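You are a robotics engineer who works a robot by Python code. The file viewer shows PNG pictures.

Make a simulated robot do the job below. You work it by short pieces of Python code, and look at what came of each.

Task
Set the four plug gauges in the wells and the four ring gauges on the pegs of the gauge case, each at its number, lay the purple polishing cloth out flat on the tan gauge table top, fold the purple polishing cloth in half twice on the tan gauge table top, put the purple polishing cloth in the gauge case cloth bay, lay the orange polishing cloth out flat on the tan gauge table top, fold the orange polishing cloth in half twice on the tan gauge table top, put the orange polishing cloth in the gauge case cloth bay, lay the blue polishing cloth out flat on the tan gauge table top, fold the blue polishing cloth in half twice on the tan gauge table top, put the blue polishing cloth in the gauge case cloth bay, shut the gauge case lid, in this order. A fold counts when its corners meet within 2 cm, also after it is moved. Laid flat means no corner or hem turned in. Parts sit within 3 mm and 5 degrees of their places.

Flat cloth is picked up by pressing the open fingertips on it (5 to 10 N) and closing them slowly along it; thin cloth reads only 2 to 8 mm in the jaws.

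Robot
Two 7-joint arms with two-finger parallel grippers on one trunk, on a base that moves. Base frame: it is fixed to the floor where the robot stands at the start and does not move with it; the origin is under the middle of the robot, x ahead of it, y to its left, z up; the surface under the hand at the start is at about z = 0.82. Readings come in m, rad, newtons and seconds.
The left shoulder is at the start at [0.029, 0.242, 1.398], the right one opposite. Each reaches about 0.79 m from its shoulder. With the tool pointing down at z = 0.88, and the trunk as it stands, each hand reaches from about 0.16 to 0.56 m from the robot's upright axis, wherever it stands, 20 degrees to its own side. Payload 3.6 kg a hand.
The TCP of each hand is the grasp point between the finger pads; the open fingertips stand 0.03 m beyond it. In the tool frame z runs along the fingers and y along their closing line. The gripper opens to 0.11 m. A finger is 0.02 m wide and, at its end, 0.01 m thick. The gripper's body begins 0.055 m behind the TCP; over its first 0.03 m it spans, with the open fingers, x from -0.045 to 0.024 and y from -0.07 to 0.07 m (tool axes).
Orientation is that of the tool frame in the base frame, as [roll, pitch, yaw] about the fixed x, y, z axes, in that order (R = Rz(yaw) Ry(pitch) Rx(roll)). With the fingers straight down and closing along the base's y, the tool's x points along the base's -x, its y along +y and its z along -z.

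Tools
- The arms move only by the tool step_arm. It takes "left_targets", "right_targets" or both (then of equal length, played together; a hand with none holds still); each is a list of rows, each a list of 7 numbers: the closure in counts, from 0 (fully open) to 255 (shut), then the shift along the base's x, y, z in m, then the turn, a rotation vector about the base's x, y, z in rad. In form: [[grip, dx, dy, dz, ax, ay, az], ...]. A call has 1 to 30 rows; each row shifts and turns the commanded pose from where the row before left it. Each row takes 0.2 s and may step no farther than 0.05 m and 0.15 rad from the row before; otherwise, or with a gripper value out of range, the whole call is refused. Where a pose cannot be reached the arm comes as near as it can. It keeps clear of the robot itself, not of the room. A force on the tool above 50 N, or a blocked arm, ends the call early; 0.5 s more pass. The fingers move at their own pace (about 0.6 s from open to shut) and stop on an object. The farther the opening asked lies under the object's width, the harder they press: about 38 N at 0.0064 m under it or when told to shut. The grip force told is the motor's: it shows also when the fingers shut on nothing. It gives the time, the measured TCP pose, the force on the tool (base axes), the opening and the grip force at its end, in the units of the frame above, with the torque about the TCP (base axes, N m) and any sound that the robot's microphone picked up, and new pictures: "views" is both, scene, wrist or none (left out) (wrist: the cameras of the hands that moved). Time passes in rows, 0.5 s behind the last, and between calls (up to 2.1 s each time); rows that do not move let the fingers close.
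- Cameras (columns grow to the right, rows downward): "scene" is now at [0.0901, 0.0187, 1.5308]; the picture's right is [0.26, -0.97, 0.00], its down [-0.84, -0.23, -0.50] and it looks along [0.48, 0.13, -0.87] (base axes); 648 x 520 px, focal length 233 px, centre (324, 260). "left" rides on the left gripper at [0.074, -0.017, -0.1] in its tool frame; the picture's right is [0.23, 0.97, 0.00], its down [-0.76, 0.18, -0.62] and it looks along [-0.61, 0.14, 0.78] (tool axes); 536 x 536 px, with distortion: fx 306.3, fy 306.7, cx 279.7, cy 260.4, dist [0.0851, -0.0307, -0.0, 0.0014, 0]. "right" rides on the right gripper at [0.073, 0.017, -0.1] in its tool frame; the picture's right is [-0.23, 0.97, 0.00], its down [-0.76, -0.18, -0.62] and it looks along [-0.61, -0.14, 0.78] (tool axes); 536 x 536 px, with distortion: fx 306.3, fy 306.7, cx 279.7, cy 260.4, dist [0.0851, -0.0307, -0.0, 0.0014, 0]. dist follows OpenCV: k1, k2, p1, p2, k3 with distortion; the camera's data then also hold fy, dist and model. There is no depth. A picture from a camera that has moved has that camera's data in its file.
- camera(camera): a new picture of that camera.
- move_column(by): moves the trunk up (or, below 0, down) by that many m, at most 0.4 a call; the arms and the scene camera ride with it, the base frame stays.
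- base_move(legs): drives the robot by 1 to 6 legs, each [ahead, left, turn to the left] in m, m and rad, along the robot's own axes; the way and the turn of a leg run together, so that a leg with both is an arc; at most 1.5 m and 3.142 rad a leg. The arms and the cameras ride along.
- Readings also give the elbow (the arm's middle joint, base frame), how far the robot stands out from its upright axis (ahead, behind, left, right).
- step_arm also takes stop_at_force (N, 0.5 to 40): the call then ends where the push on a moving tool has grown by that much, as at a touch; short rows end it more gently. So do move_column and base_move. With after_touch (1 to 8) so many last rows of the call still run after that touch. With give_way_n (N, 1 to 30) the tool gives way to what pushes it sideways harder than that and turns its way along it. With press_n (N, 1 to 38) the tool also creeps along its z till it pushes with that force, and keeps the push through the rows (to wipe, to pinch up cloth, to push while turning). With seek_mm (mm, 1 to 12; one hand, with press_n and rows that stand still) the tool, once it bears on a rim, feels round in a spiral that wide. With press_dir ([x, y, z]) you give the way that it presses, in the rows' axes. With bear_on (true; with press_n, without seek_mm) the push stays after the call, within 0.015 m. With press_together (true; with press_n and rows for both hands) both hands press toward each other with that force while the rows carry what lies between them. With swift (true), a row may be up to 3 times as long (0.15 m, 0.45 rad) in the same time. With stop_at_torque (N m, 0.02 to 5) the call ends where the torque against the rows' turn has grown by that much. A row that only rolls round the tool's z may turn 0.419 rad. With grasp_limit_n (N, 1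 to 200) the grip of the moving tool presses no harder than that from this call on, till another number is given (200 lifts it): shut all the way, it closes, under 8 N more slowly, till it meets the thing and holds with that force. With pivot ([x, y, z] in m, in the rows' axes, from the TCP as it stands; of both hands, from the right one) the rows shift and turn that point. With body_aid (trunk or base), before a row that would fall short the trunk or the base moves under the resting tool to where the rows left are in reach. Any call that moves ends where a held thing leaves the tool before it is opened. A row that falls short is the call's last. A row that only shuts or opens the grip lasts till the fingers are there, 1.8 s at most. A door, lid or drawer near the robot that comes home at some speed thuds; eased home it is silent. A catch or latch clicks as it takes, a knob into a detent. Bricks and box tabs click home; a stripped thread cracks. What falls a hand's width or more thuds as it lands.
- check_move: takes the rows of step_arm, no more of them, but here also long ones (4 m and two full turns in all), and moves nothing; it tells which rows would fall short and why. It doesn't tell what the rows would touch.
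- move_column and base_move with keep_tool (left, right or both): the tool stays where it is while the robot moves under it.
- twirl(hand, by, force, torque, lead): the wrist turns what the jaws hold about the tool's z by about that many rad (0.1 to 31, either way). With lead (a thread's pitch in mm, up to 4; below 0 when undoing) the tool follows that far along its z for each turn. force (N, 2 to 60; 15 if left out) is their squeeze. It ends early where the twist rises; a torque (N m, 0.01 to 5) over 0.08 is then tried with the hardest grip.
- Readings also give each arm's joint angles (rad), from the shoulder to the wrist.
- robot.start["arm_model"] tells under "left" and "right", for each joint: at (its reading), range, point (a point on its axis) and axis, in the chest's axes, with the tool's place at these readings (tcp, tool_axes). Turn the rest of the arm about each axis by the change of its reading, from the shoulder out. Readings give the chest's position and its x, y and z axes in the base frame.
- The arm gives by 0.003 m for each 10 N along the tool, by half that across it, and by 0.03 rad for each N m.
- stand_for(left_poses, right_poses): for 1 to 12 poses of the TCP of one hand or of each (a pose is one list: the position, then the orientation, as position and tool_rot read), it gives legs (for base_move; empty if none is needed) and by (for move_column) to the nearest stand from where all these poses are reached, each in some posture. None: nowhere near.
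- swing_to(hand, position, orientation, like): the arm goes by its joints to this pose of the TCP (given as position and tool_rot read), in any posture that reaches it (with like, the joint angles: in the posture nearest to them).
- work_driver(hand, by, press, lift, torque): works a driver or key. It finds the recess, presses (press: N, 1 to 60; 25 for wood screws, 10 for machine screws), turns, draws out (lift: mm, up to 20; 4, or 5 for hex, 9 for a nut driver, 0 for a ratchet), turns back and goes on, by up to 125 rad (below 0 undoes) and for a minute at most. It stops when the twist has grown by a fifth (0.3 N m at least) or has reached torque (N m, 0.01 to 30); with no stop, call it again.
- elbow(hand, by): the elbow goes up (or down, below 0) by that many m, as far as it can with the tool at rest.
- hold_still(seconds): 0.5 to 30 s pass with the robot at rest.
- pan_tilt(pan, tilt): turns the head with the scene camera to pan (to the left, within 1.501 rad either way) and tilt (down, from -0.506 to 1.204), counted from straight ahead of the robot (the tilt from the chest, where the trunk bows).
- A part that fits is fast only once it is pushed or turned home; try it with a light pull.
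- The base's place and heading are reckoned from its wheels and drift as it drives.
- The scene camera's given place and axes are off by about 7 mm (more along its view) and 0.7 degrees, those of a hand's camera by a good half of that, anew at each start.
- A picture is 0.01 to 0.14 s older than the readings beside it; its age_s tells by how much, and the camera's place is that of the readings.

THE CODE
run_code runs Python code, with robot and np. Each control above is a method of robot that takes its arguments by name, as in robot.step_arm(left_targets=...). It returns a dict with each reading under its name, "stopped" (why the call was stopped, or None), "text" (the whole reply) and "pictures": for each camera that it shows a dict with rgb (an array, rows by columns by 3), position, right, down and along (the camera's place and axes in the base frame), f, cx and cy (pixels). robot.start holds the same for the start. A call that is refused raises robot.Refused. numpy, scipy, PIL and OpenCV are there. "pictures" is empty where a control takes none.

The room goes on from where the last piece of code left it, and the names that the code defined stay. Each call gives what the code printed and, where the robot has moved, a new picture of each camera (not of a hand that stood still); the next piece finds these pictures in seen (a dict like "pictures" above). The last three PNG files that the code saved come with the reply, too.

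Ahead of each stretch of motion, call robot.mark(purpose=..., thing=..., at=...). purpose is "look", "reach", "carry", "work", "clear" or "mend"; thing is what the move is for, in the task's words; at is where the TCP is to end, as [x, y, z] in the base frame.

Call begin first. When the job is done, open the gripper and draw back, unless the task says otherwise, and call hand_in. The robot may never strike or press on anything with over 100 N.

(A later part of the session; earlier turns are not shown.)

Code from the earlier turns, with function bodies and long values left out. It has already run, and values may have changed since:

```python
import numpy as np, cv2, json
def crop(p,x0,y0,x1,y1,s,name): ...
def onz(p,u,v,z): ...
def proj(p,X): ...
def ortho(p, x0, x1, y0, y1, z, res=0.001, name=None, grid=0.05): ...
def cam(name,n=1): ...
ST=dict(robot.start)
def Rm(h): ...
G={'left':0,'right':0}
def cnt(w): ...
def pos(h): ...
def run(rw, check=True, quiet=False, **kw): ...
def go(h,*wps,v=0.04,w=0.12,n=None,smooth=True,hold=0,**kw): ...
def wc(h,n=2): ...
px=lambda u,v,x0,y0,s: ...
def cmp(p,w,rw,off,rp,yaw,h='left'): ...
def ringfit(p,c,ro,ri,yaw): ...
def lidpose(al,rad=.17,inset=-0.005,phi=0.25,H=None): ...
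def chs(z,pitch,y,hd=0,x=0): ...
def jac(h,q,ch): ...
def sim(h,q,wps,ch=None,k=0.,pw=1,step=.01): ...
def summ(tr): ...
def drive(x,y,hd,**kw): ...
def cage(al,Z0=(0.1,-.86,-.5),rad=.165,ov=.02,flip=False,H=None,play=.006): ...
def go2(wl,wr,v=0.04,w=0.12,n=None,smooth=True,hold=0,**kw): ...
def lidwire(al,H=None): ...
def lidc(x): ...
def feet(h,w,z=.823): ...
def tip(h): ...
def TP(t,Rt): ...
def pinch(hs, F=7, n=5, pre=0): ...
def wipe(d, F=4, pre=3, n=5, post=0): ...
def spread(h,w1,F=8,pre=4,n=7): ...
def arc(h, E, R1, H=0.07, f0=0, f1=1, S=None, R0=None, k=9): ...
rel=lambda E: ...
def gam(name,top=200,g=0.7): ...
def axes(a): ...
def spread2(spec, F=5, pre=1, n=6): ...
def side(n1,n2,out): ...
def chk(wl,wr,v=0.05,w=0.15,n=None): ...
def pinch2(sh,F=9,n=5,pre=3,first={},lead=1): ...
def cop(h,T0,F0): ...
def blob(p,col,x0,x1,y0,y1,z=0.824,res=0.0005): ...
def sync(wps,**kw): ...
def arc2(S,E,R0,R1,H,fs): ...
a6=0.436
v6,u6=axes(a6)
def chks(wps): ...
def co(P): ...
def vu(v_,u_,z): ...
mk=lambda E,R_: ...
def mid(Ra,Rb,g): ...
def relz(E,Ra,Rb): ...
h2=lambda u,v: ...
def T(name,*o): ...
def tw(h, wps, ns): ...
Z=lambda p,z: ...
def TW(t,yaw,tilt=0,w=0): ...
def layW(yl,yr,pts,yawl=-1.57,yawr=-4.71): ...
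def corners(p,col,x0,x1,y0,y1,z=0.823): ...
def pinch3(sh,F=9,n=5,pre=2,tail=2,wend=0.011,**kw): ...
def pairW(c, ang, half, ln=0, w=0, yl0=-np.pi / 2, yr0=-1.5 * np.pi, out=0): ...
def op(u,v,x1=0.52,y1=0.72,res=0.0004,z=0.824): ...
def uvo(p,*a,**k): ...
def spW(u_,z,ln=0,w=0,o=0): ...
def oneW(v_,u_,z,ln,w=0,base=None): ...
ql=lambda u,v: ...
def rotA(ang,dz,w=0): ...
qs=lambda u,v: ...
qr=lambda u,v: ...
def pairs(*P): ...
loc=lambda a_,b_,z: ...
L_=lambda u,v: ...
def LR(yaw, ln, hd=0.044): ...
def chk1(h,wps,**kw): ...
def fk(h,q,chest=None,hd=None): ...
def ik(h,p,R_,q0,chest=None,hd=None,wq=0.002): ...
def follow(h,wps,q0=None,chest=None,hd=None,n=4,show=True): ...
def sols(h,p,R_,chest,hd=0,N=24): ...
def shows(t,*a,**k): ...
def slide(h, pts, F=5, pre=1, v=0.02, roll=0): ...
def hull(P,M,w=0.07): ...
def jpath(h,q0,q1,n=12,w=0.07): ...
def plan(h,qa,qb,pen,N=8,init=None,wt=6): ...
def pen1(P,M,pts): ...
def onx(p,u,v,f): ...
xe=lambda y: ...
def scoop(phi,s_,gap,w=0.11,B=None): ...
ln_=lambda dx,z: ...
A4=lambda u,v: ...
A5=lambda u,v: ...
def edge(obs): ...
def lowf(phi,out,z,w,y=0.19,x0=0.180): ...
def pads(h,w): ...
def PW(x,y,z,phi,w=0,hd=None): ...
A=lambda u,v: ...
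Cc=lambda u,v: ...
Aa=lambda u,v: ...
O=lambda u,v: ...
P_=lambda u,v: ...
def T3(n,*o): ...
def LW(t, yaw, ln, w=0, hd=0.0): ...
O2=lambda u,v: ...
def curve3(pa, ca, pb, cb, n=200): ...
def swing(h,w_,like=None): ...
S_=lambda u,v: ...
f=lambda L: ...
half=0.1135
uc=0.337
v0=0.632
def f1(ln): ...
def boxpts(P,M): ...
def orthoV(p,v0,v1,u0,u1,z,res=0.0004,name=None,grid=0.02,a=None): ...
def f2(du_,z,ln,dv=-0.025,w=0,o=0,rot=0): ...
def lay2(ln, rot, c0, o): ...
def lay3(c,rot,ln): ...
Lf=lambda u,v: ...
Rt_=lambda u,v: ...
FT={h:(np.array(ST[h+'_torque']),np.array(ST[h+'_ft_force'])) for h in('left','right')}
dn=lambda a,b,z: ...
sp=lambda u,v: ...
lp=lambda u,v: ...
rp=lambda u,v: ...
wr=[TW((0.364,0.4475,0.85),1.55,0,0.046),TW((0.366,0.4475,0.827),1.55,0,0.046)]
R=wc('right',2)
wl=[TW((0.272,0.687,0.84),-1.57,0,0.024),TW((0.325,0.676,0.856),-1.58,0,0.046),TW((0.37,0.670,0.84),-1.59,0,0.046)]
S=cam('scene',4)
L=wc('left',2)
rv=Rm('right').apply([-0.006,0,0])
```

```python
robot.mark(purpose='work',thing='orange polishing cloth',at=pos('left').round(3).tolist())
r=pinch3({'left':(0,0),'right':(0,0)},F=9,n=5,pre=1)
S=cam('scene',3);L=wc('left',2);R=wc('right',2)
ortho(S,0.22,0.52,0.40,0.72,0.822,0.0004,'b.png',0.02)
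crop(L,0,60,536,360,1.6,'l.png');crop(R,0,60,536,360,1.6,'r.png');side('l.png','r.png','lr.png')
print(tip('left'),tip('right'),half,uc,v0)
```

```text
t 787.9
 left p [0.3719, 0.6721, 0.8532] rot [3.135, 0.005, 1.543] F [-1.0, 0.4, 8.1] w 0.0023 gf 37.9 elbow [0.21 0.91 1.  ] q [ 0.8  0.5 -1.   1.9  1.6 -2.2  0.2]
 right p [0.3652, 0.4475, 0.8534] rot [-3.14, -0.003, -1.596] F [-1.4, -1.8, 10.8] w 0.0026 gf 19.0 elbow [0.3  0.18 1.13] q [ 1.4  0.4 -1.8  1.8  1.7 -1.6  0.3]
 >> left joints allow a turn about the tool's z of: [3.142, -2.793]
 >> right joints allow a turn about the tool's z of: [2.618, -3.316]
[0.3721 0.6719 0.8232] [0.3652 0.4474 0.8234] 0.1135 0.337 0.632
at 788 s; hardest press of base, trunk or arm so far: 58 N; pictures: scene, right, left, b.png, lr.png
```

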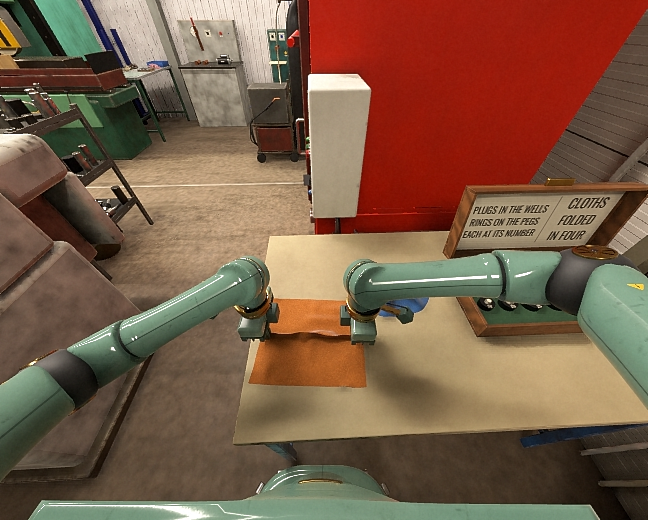

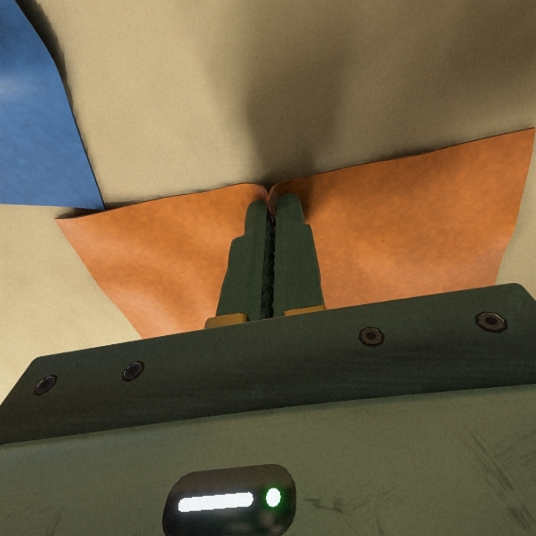

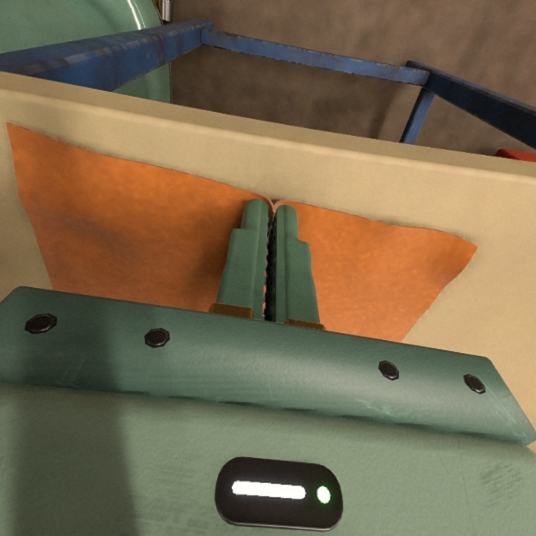

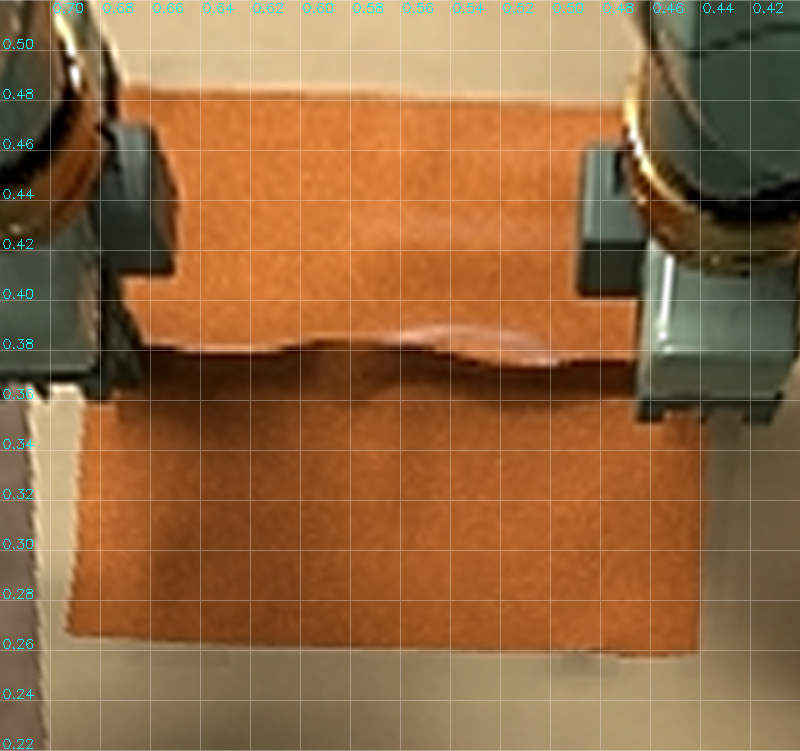

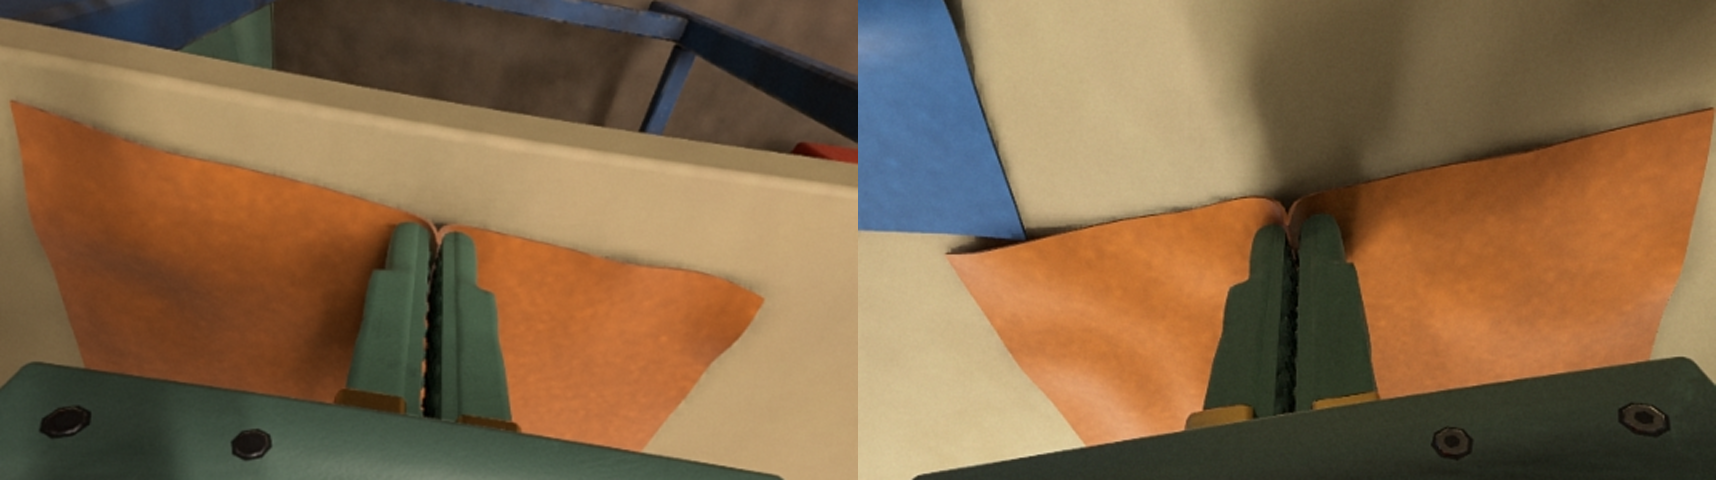

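```python
lp=lambda u,v:(L,*px(u,v,0,60,1.6));rp=lambda u,v:(R,*px(u-858,v,0,60,1.6))
NL=onz(*lp(11,100),0.8225);FL=onz(*lp(765,298),0.8225);FR=onz(*rp(946,254),0.825);NR=onz(*rp(1713,108),0.8225)
ML=onz(*lp(438,232),0.8225);MR=onz(*rp(1288,212),0.8225)
print(NL,ML,FL,np.linalg.norm(NL-ML),np.linalg.norm(FL-ML));print(NR,MR,FR,np.linalg.norm(NR-MR),np.linalg.norm(FR-MR))
ortho(L,0.24,0.52,0.62,0.72,0.8225,0.0003,'a.png',0.02);ortho(R,0.24,0.52,0.40,0.50,0.8225,0.0003,'b.png',0.02);side('a.png','b.png','ab.png')
```

```text
[0.2656 0.6958 0.8225] [0.3732 0.6821 0.8225] [0.4817 0.6784 0.8225] 0.10850496799752955 0.10853215787079361
[0.2589 0.437  0.8225] [0.3666 0.4364 0.8225] [0.4675 0.4241 0.825 ] 0.10770225899064285 0.10172265874189622
at 788 s; hardest press of base, trunk or arm so far: 58 N; pictures: ab.png
```

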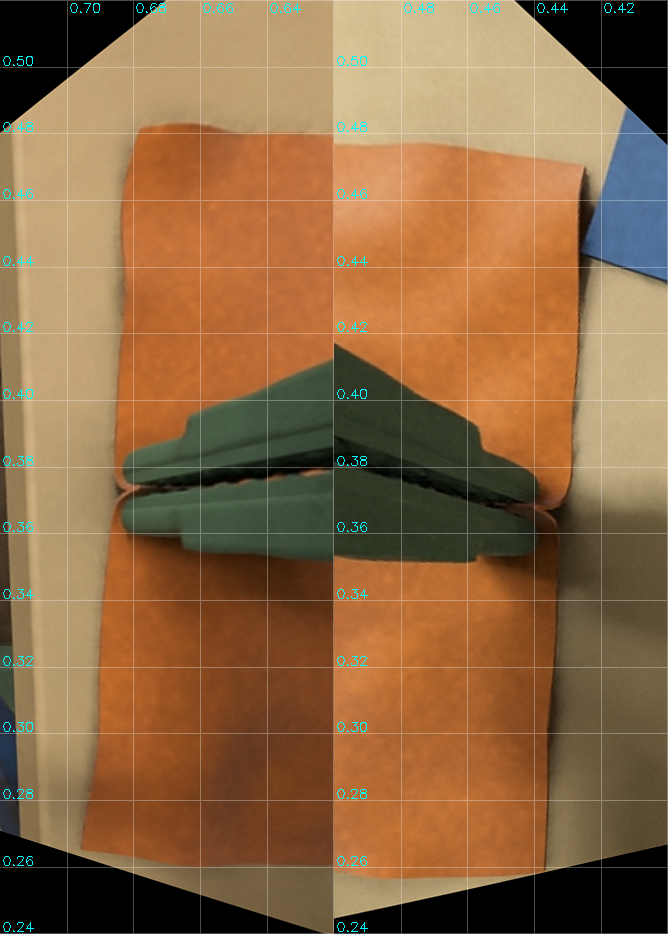

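```python
half=0.1128
wl,wr=f1(0.5)
p0=pairW((0.3687,0.5597,0.87),-0.02,half);wl[0],wr[0]=p0
print(chk(wl,wr,v=0.015))
robot.mark(purpose='work',thing='orange polishing cloth',at=wl[-1][0].round(3).tolist())
r=go2(wl,wr,v=0.015)
S=cam('scene',3);L=wc('left',2);R=wc('right',2)
orthoV(S,0.46,0.68,0.17,0.51,0.824,0.0004,'b.png')
crop(L,0,60,536,360,1.6,'l.png');crop(R,0,60,536,360,1.6,'r.png');side('l.png','r.png','lr.png')
```

```text
(26, 'every row is in reach')
t 793.5
 left p [0.27, 0.6228, 0.8641] rot [2.644, 0.003, 2.009] F [0.4, -1.4, -0.1] w 0.0023 gf 37.3 elbow [0.27 0.86 1.05] q [ 1.1  0.4 -1.8  2.3  1.5 -2.5  1.7]
 right p [0.3662, 0.4179, 0.8644] rot [-2.651, 0.0, -1.136] F [0.0, -0.2, -0.1] w 0.0026 gf 19.1 elbow [0.24 0.1  1.09] q [ 1.2  0.7 -1.7  2.2  1.  -1.4  0. ]
 >> left joints allow a turn about the tool's z of: [4.712, -1.222]
 >> right joints allow a turn about the tool's z of: [4.014, -3.665]
at 794 s; hardest press of base, trunk or arm so far: 58 N; pictures: scene, right, left, b.png, lr.png
```

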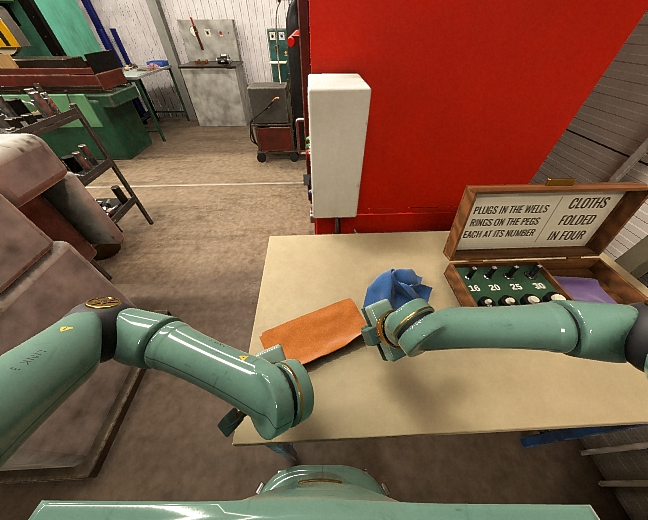

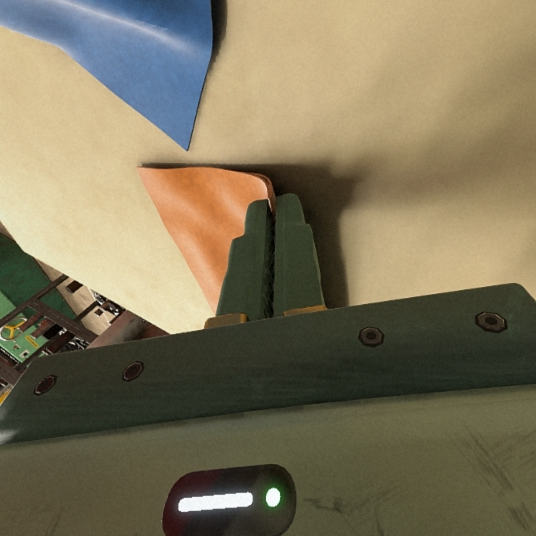

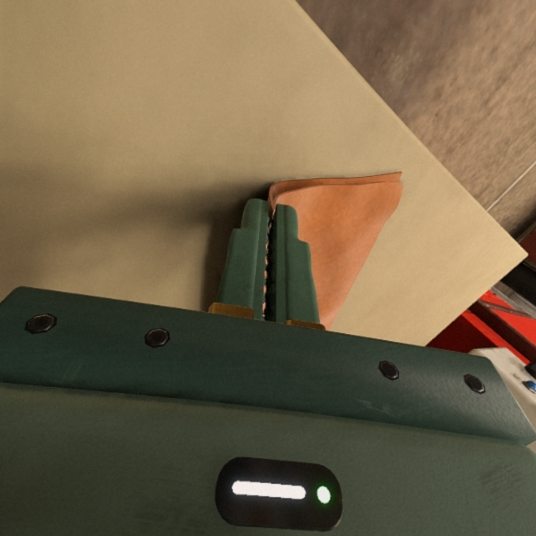

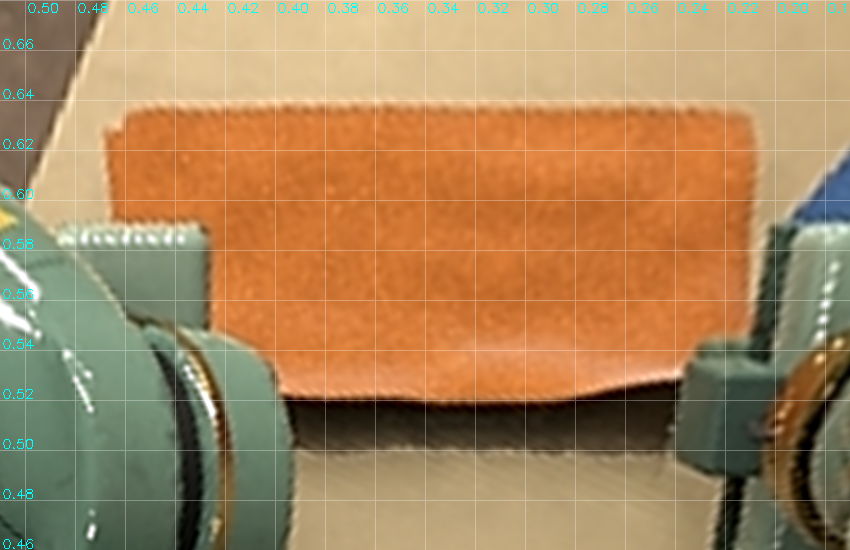

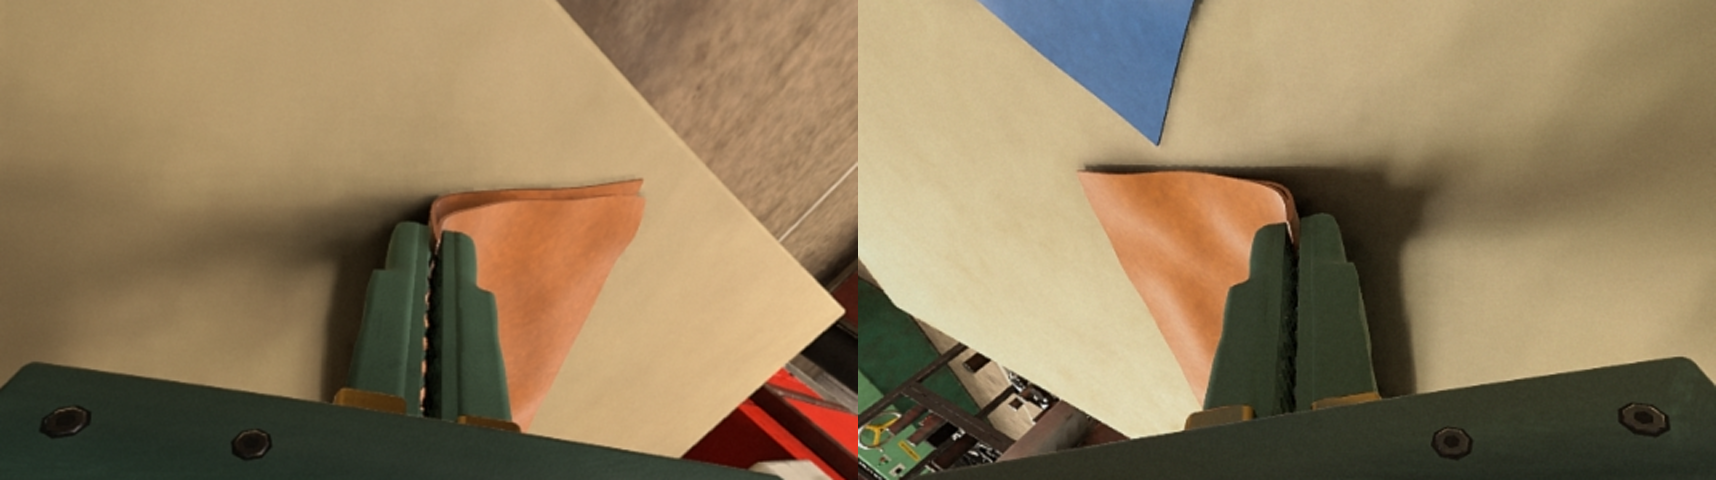

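```python
tl=tip('left');tr=tip('right');RL=Rm('left');RR=Rm('right');print(co(tl),co(tr),tl,tr)
robot.mark(purpose='clear',thing='orange polishing cloth',at=vu(0.52,0.337,0.93).round(3).tolist())
wl=[(TP(tl+[0,0,0.003],RL),RL,0.02),(TP(tl+u6*0.011+[0,0,0.006],RL),RL,0.04),(TP(tl+u6*0.024+[0,0,0.014],RL),RL,0.04),LW(tl+u6*0.02+[0,0,0.06],a6-1.35,0.3,0.045,a6),TW(vu(0.505,0.35,0.90),a6,0.04,0.056)]
wr=[(TP(tr+[0,0,0.003],RR),RR,0.02),(TP(tr-u6*0.011+[0,0,0.006],RR),RR,0.04),(TP(tr-u6*0.024+[0,0,0.014],RR),RR,0.04),LW(tr-u6*0.02+v6*0.02+[0,0,0.075],a6+1.8,0.3,0.04,a6),TW(vu(0.66,0.30,0.93),a6+np.pi-0.02,0.1,0.04)]
ns=(1,1,1,3,11)
W={'left':tw('left',wl,ns),'right':tw('right',wr,ns)};print(chks(W));follow('left',wl[3:]);follow('right',wr[3:])
```

```text
[0.5221 0.4505] [0.5226 0.2241] [0.283  0.6288 0.8377] [0.379  0.4239 0.8379]
left hand would fall short: row 2, 3 (row 2: the arm would meet the robot's body; short by 0.011 m and 0.0 rad; another posture of the arm reaches the
    [ 1.51  0.49 -1.84  2.41  1.69 -2.07  1.76] 0.0002 elbow [0.3  0.89 1.15]
    [ 1.74  0.17 -1.92  1.95  1.89 -1.5   2.66] 0.0001 elbow [0.33 0.8  1.22]
    [ 1.46  0.7  -1.6   2.08  1.54 -1.59 -0.34] 0.0 elbow [0.27 0.11 1.15]
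    [ 1.51 -0.02 -1.47  1.04  2.09 -2.02 -1.83] 0.0001 elbow [0.32 0.32 1.16]
at 794 s; hardest press of base, trunk or arm so far: 58 N; pictures: scene
```

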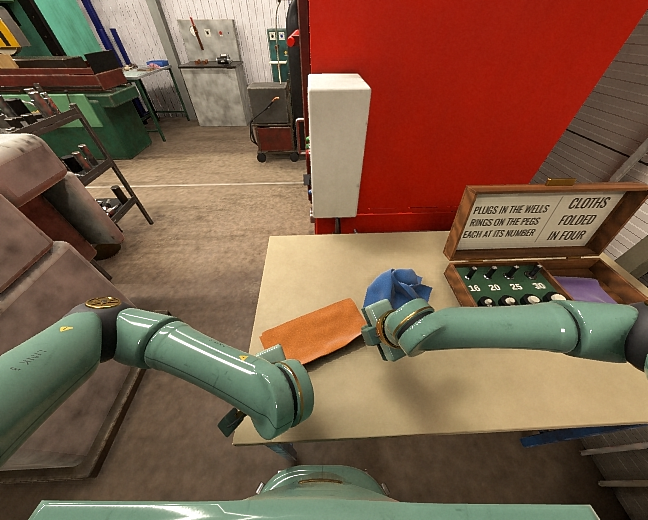

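```python
wl=[LW(tl+[0,0,0.003],a6-1.57,0.47,0.02,a6),LW(tl+u6*0.011+[0,0,0.006],a6-1.57,0.40,0.04,a6),LW(tl+u6*0.024+[0,0,0.014],a6-1.57,0.32,0.04,a6),LW(tl+u6*0.015+[0,0,0.06],a6-1.35,0.18,0.045,a6),TW(vu(0.505,0.35,0.90),a6,0.04,0.056)]
W={'left':tw('left',wl,ns),'right':tw('right',wr,ns)};t_=chks(W);print(t_)
if 'short' not in t_:
    r=sync(W)
    S=cam('scene',3);L=wc('left',2);R=wc('right',2)
    orthoV(L,0.48,0.66,0.18,0.50,0.824,0.0004,'a.png');orthoV(R,0.48,0.66,0.18,0.50,0.824,0.0004,'b.png');side('a.png','b.png','ab.png')
    crop(L,0,0,536,360,1.6,'l.png');crop(R,0,0,536,360,1.6,'r.png');side('l.png','r.png','lr.png')
```

```text
every row is in reach
t 797.5
 left p [0.3092, 0.5299, 0.9292] rot [3.138, 0.04, -2.705] F [-0.5, 0.1, 0.1] w 0.0564 gf 0.0 elbow [0.32 0.82 1.12] q [ 1.4  0.2 -1.6  1.9  1.9 -2.   2.8]
 right p [0.4745, 0.5515, 0.9602] rot [-3.138, 0.105, 0.423] F [-0.3, -0.3, 0.0] w 0.0395 gf 0.0 elbow [0.33 0.32 1.17] q [ 1.6 -0.  -1.5  1.   2.1 -2.  -1.9]
 >> left joints allow a turn about the tool's z of: [6.109, -0.175]
 >> right joints allow a turn about the tool's z of: [5.236, -1.222]
at 797 s; hardest press of base, trunk or arm so far: 58 N; pictures: scene, right, left, ab.png, lr.png
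```

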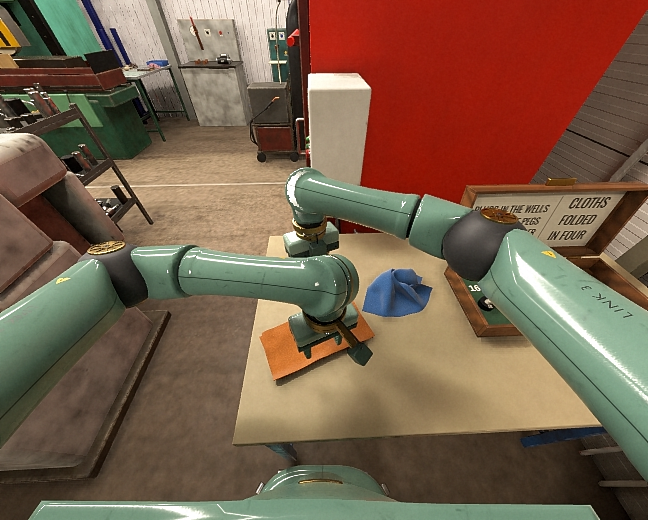

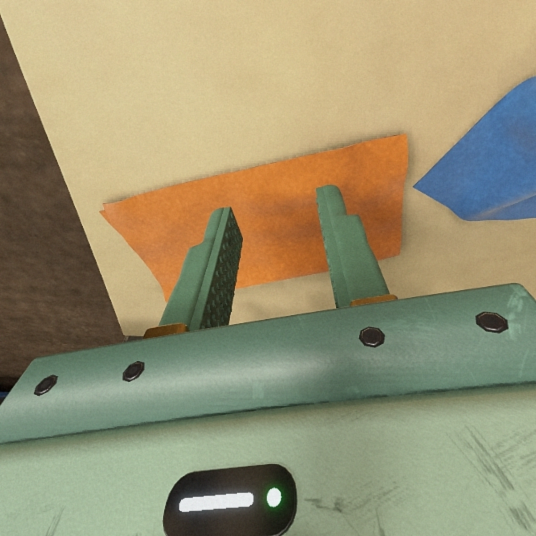

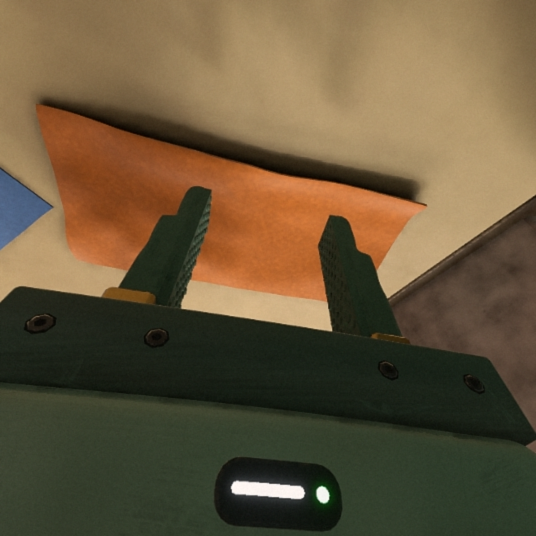

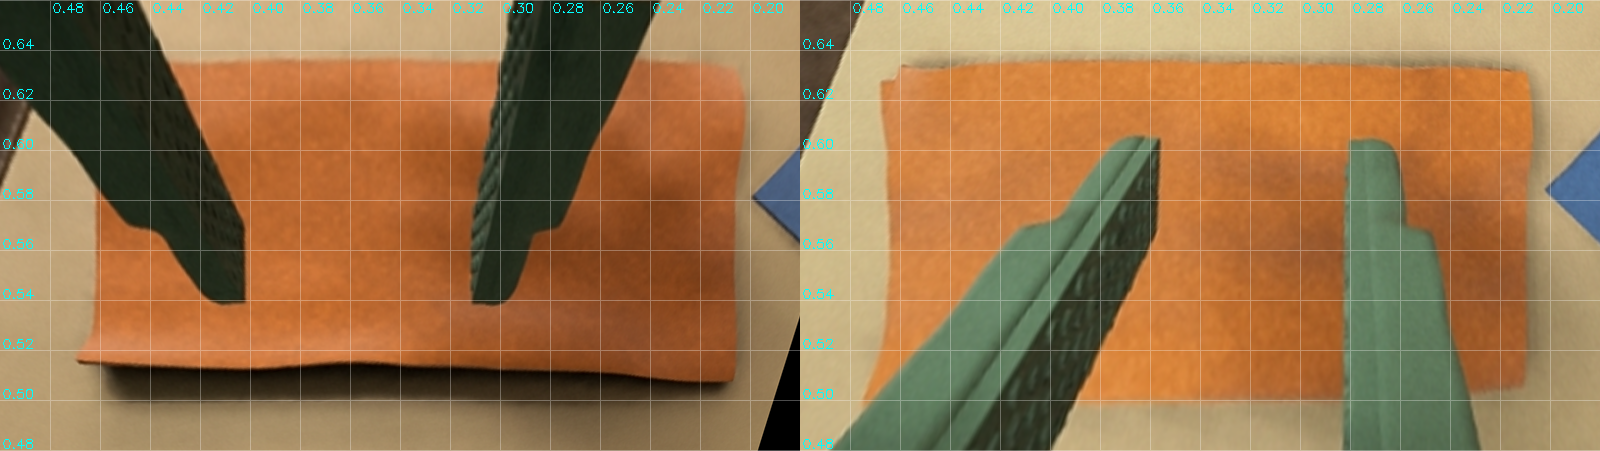

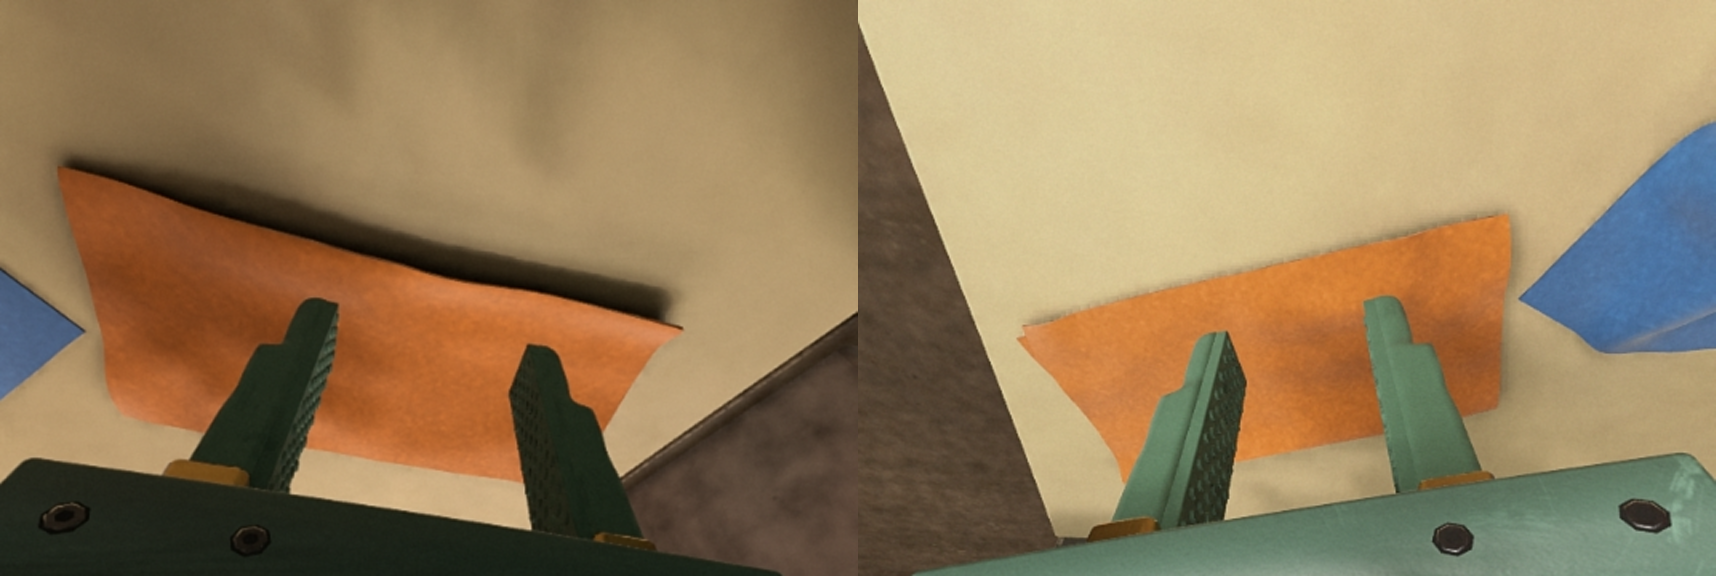

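```python
lp=lambda u,v:(L,*px(u,v,0,0,1.6));rp=lambda u,v:(R,*px(u-858,v,0,0,1.6))
A=T3('fold corner right',lp(58,166),rp(1498,406));print(co(A))
u,v=proj(S,[0.28,0.64,0.83])[0];crop(S,250,315,385,395,8,'s.png')
crop(R,90,180,150,240,8,'a.png');crop(R,370,120,430,180,8,'b.png');side('a.png','b.png','ab.png')
for z in(0.83,0.835,0.84): print(z,co(onz(*lp(683,328),z)),co(onz(*lp(58,166),z)),co(onz(*lp(400,267),z)))
```

```text
fold corner right [0.3715 0.4039 0.8251] [0.0011, 0.0011]
[0.5073 0.2092]
0.83 [0.5125 0.4653] [0.5052 0.2111] [0.5125 0.336 ]
0.835 [0.5102 0.462 ] [0.5031 0.2143] [0.5102 0.336 ]
0.84 [0.5079 0.4588] [0.501  0.2175] [0.5079 0.336 ]
at 797 s; hardest press of base, trunk or arm so far: 58 N; pictures: s.png, ab.png
```

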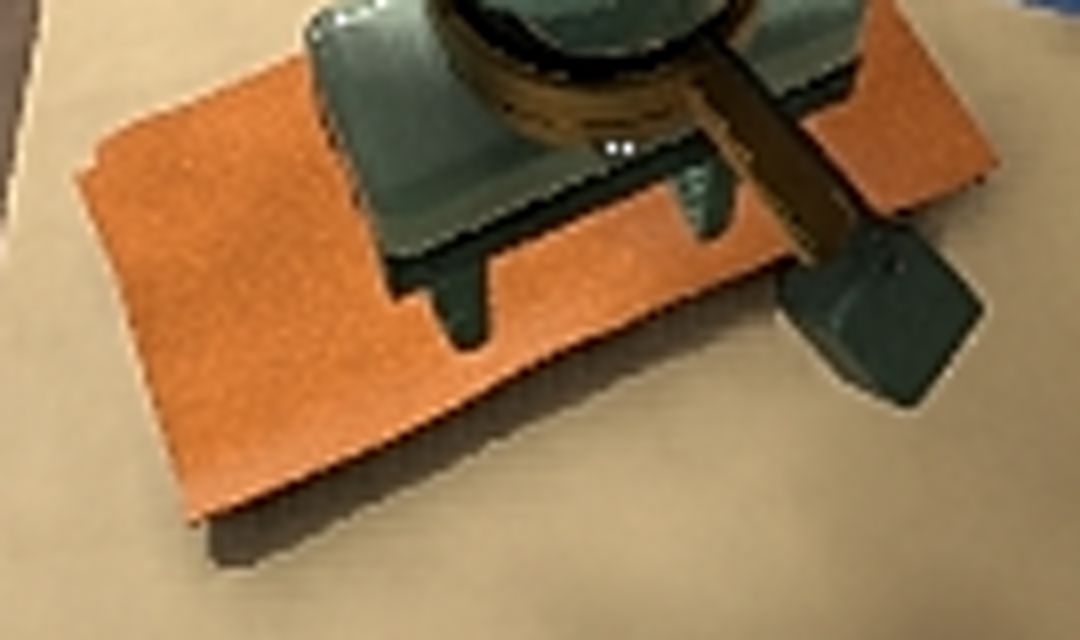

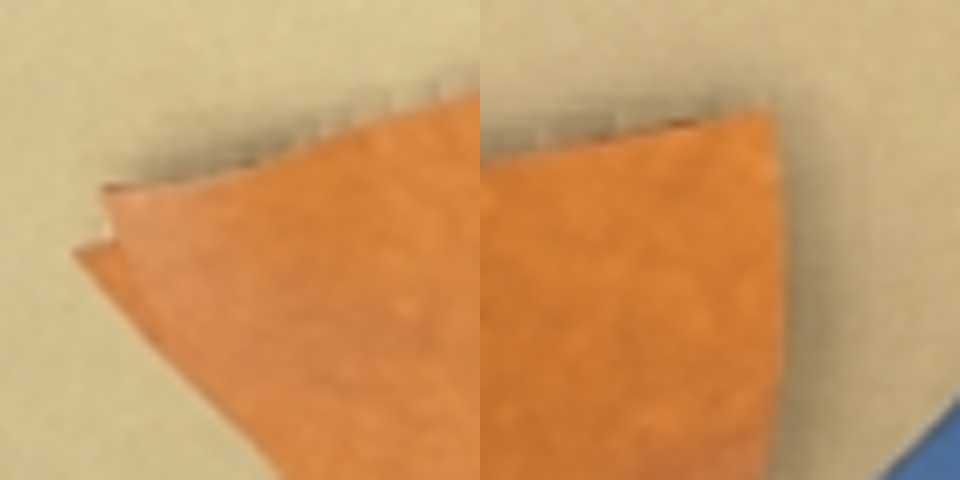

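```python
robot.mark(purpose='reach',thing='orange polishing cloth',at=vu(0.52,0.338,0.855).round(3).tolist())
FT['left']=(np.array(ST['left_torque']),np.array(ST['left_ft_force']))
wl=[TW(vu(0.5215,0.338,0.85),a6,0.04,0.056),TW(vu(0.5215,0.338,0.828),a6,0.04,0.056)]
wr=[TW(vu(0.645,0.33,0.90),a6+np.pi,0.08,0.04),TW(vu(0.635,0.338,0.885),a6+np.pi,0.06,0.04)]
W={'left':tw('left',wl,(3,3)),'right':tw('right',wr,(3,3))};print(chks(W))
r=sync(W,quiet=True)
r=run({'left':[[G['left'],0,0,0,0,0,0]]*4},press_n=9)
print(cop('left',*FT['left']),tip('left'),co(tip('left')))
L=wc('left',2);R=wc('right',2)
orthoV(L,0.48,0.66,0.18,0.50,0.824,0.0004,'a.png');orthoV(R,0.48,0.66,0.18,0.50,0.824,0.0004,'b.png');side('a.png','b.png','ab.png')
crop(L,0,60,536,360,1.6,'l.png');crop(R,0,60,536,360,1.6,'r.png');side('l.png','r.png','lr.png')
```

```text
every row is in reach
t 800.0
 left p [0.329, 0.5266, 0.8532] rot [-3.14, 0.035, -2.709] F [-1.0, 1.4, 9.4] w 0.0564 gf 0.7 elbow [0.29 0.81 1.06] q [ 1.2  0.2 -1.6  1.8  1.6 -1.9  2.6]
 right p [0.4343, 0.5756, 0.9147] rot [-3.136, 0.052, 0.432] F [-0.2, -0.1, 0.2] w 0.0395 gf 0.0 elbow [0.32 0.32 1.14] q [ 1.5 -0.  -1.6  1.2  2.  -1.8 -1.8]
 >> left joints allow a turn about the tool's z of: [5.585, -0.349]
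(array([0.0119, 0.0112]), array([-0.4,  1.4, -9.3])) [0.33   0.527  0.8232] [0.5217 0.3383]
at 800 s; hardest press of base, trunk or arm so far: 58 N; pictures: scene, right, left, ab.png, lr.png
```

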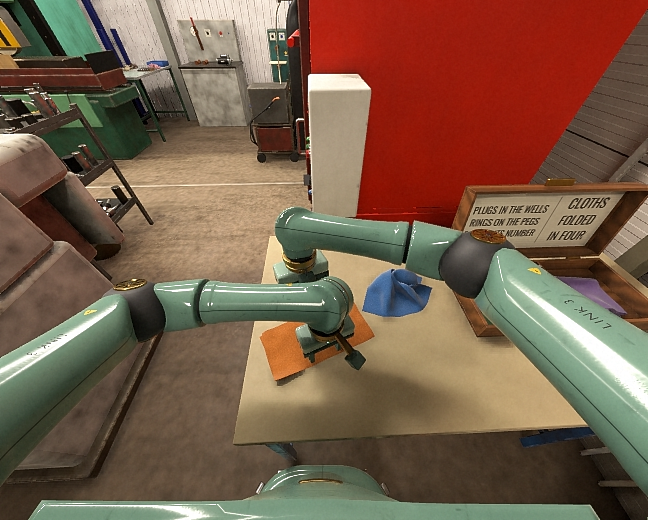

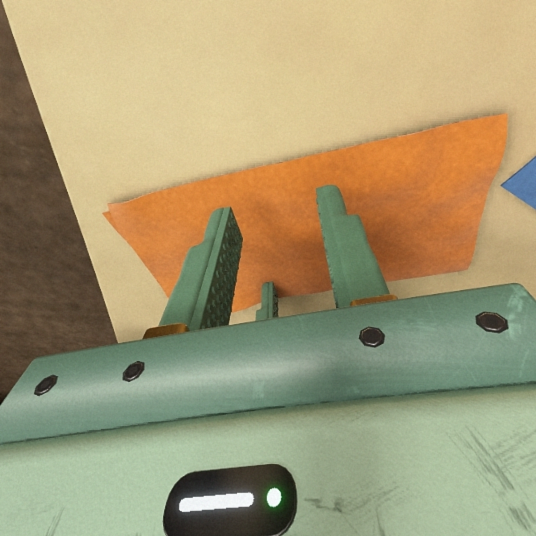

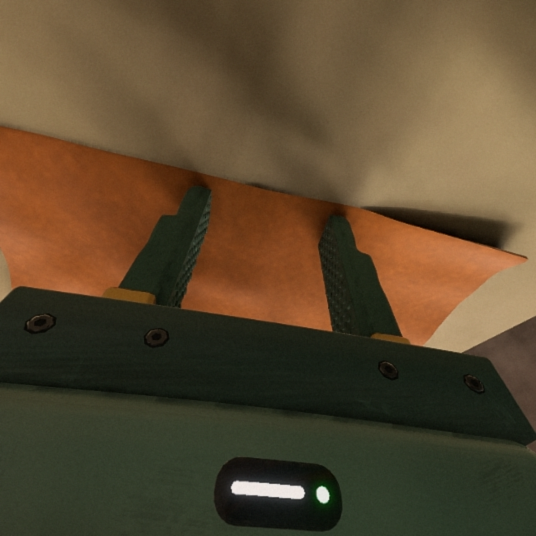

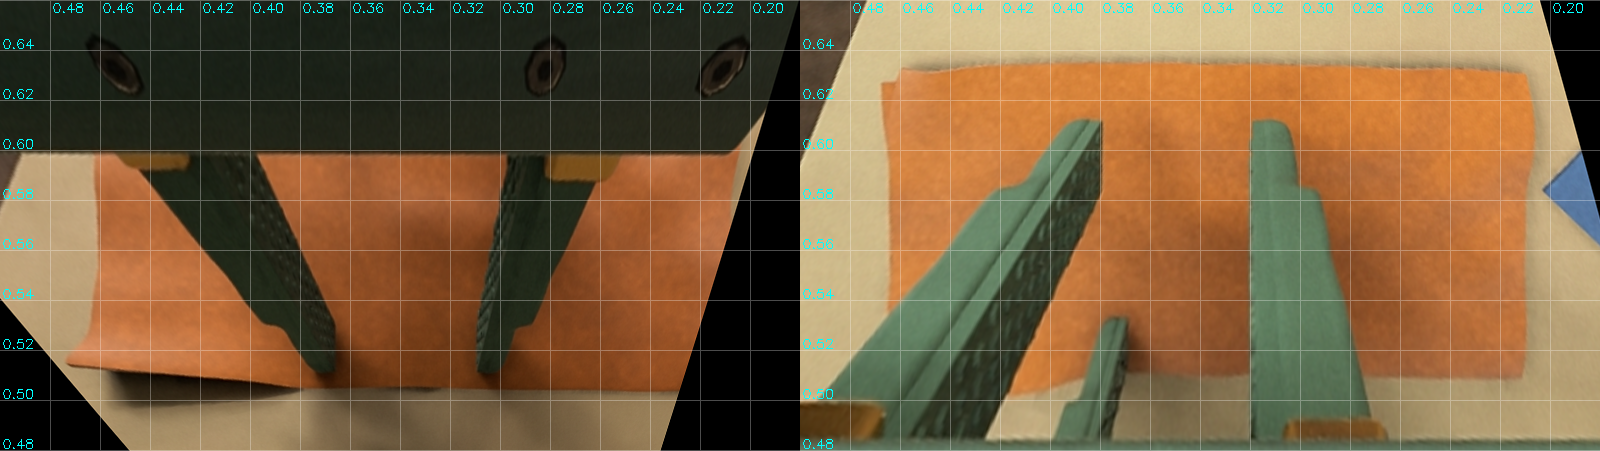

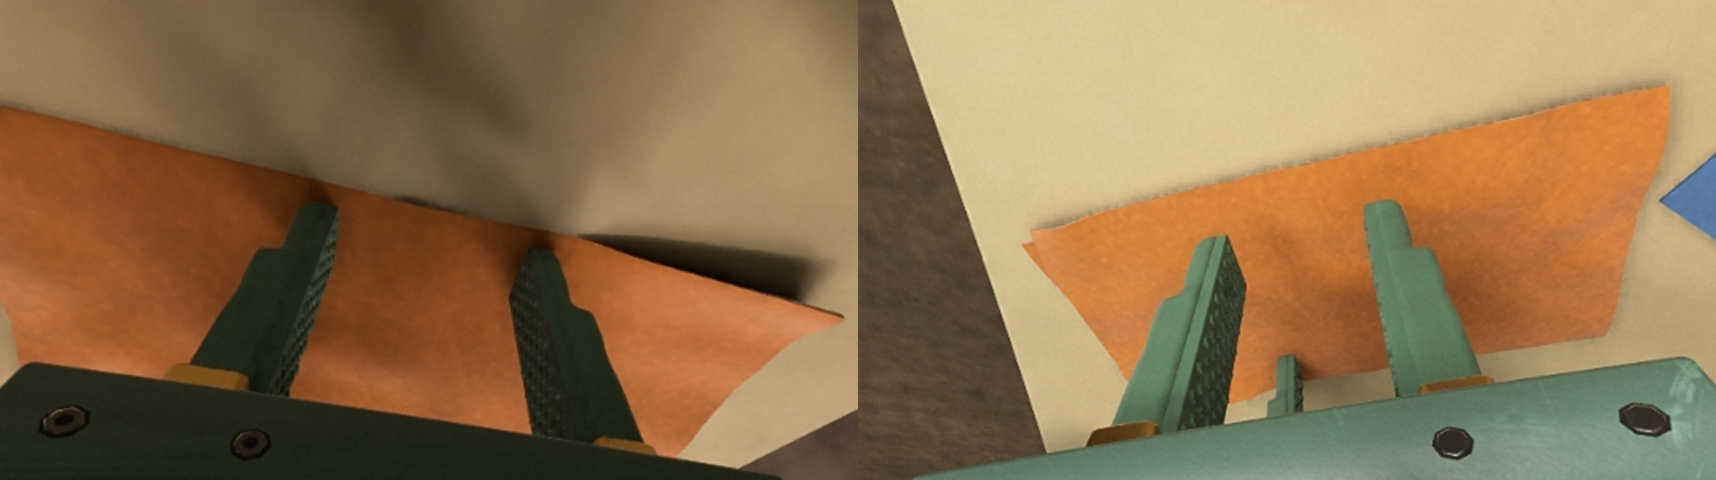

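```python
robot.mark(purpose='work',thing='orange polishing cloth',at=pos('left').round(3).tolist())
rv=Rm('left').apply([-0.002,0,0])
gs=[G['left']]+list(np.linspace(G['left'],cnt(0.011),7))[1:]+[255.]*2
rr=[[float(g),0,0,-1e-4 if i else 0.,*(map(float,rv) if i==0 else (0,0,0))] for i,g in enumerate(gs)]
r=run({'left':rr},check=False,press_n=9)
L=wc('left',2);R=wc('right',2)
orthoV(L,0.48,0.66,0.18,0.50,0.824,0.0004,'a.png');orthoV(R,0.48,0.66,0.18,0.50,0.824,0.0004,'b.png');side('a.png','b.png','ab.png')
crop(L,0,60,536,360,1.6,'l.png');crop(R,0,60,536,360,1.6,'r.png');side('l.png','r.png','lr.png')
```

```text
t 803.4
 left p [0.3294, 0.5262, 0.8532] rot [-3.138, 0.038, -2.712] F [0.9, 0.8, 8.7] w 0.0044 gf 25.2 elbow [0.29 0.81 1.06] q [ 1.2  0.2 -1.6  1.8  1.6 -1.9  2.6]
 right p [0.4344, 0.5756, 0.9147] rot [-3.136, 0.054, 0.431] F [-0.1, -0.3, 0.1] w 0.0395 gf 0.0 elbow [0.32 0.32 1.14] q [ 1.5 -0.  -1.6  1.2  2.  -1.8 -1.8]
 >> left joints allow a turn about the tool's z of: [5.585, -0.349]
at 803 s; hardest press of base, trunk or arm so far: 58 N; pictures: scene, left, ab.png, lr.png
```

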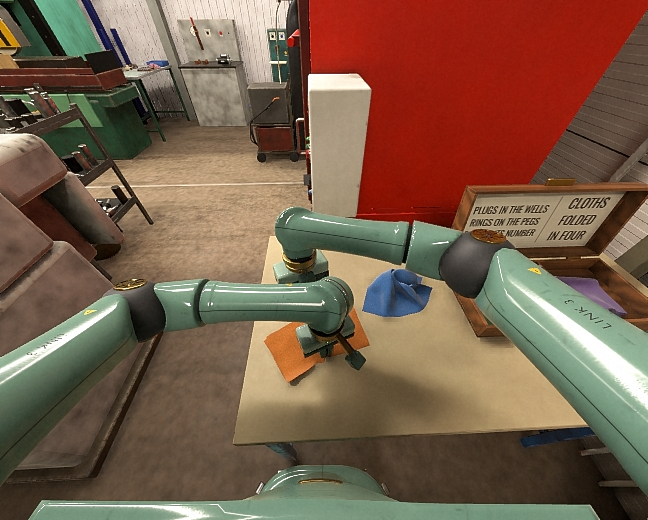

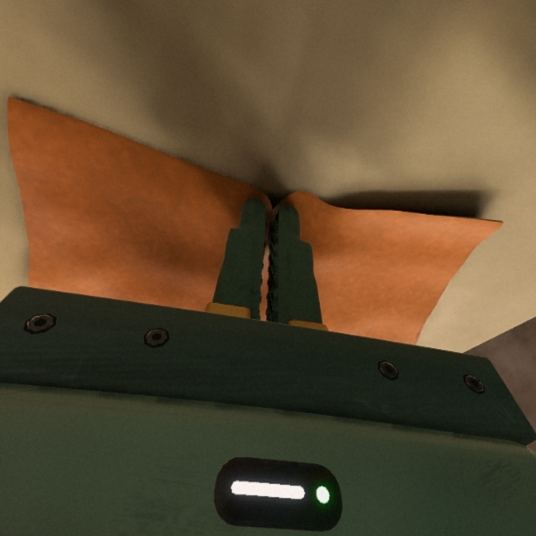

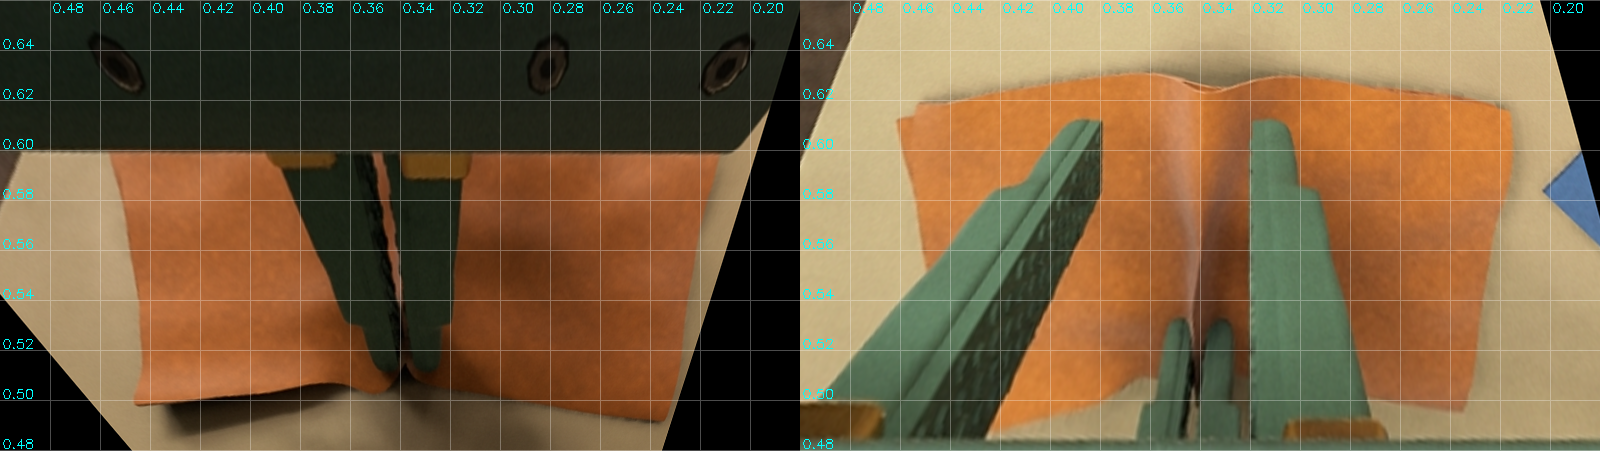

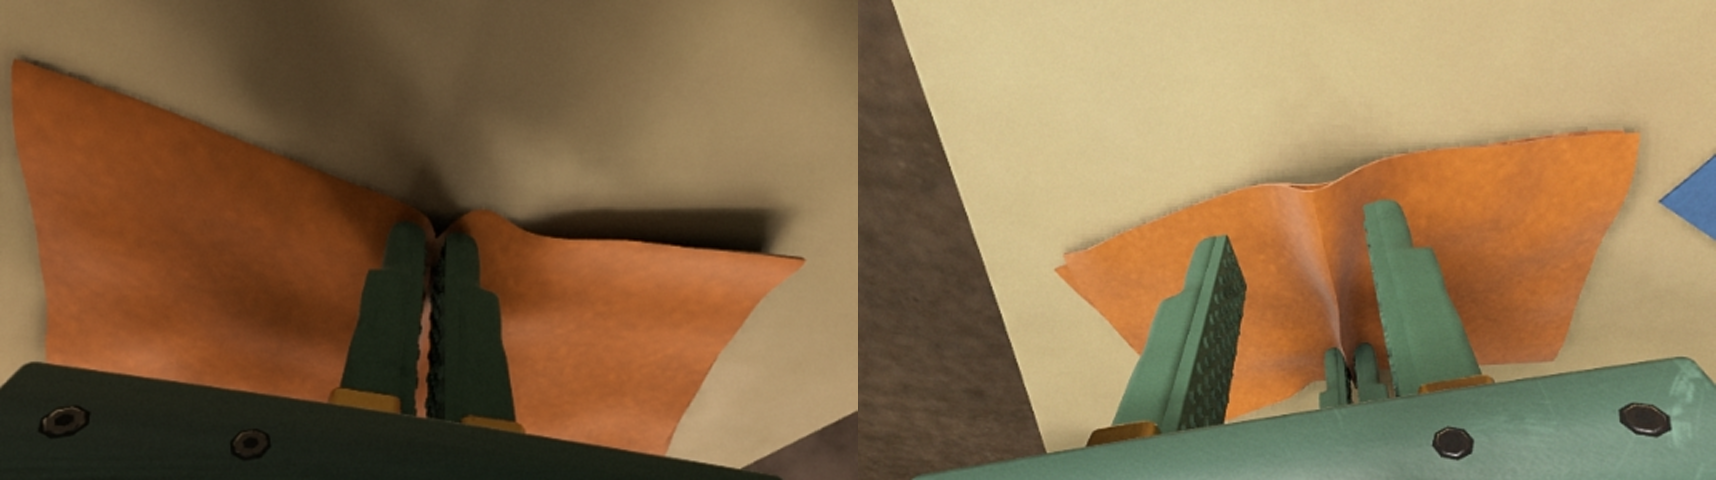

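```python
tl=tip('left')
r=go('left',TW(tl+[0,0,0.02],a6-0.003,0.24,0),n=6,hold=1,quiet=True)
L=wc('left',2);R=wc('right',2);S=cam('scene',2)
orthoV(L,0.48,0.66,0.18,0.50,0.824,0.0004,'a.png');orthoV(R,0.48,0.66,0.18,0.50,0.824,0.0004,'b.png');side('a.png','b.png','ab.png')
crop(R,200,130,360,290,6,'r.png')
```

```text
at 805 s; hardest press of base, trunk or arm so far: 58 N; pictures: scene, left, ab.png, r.png
```

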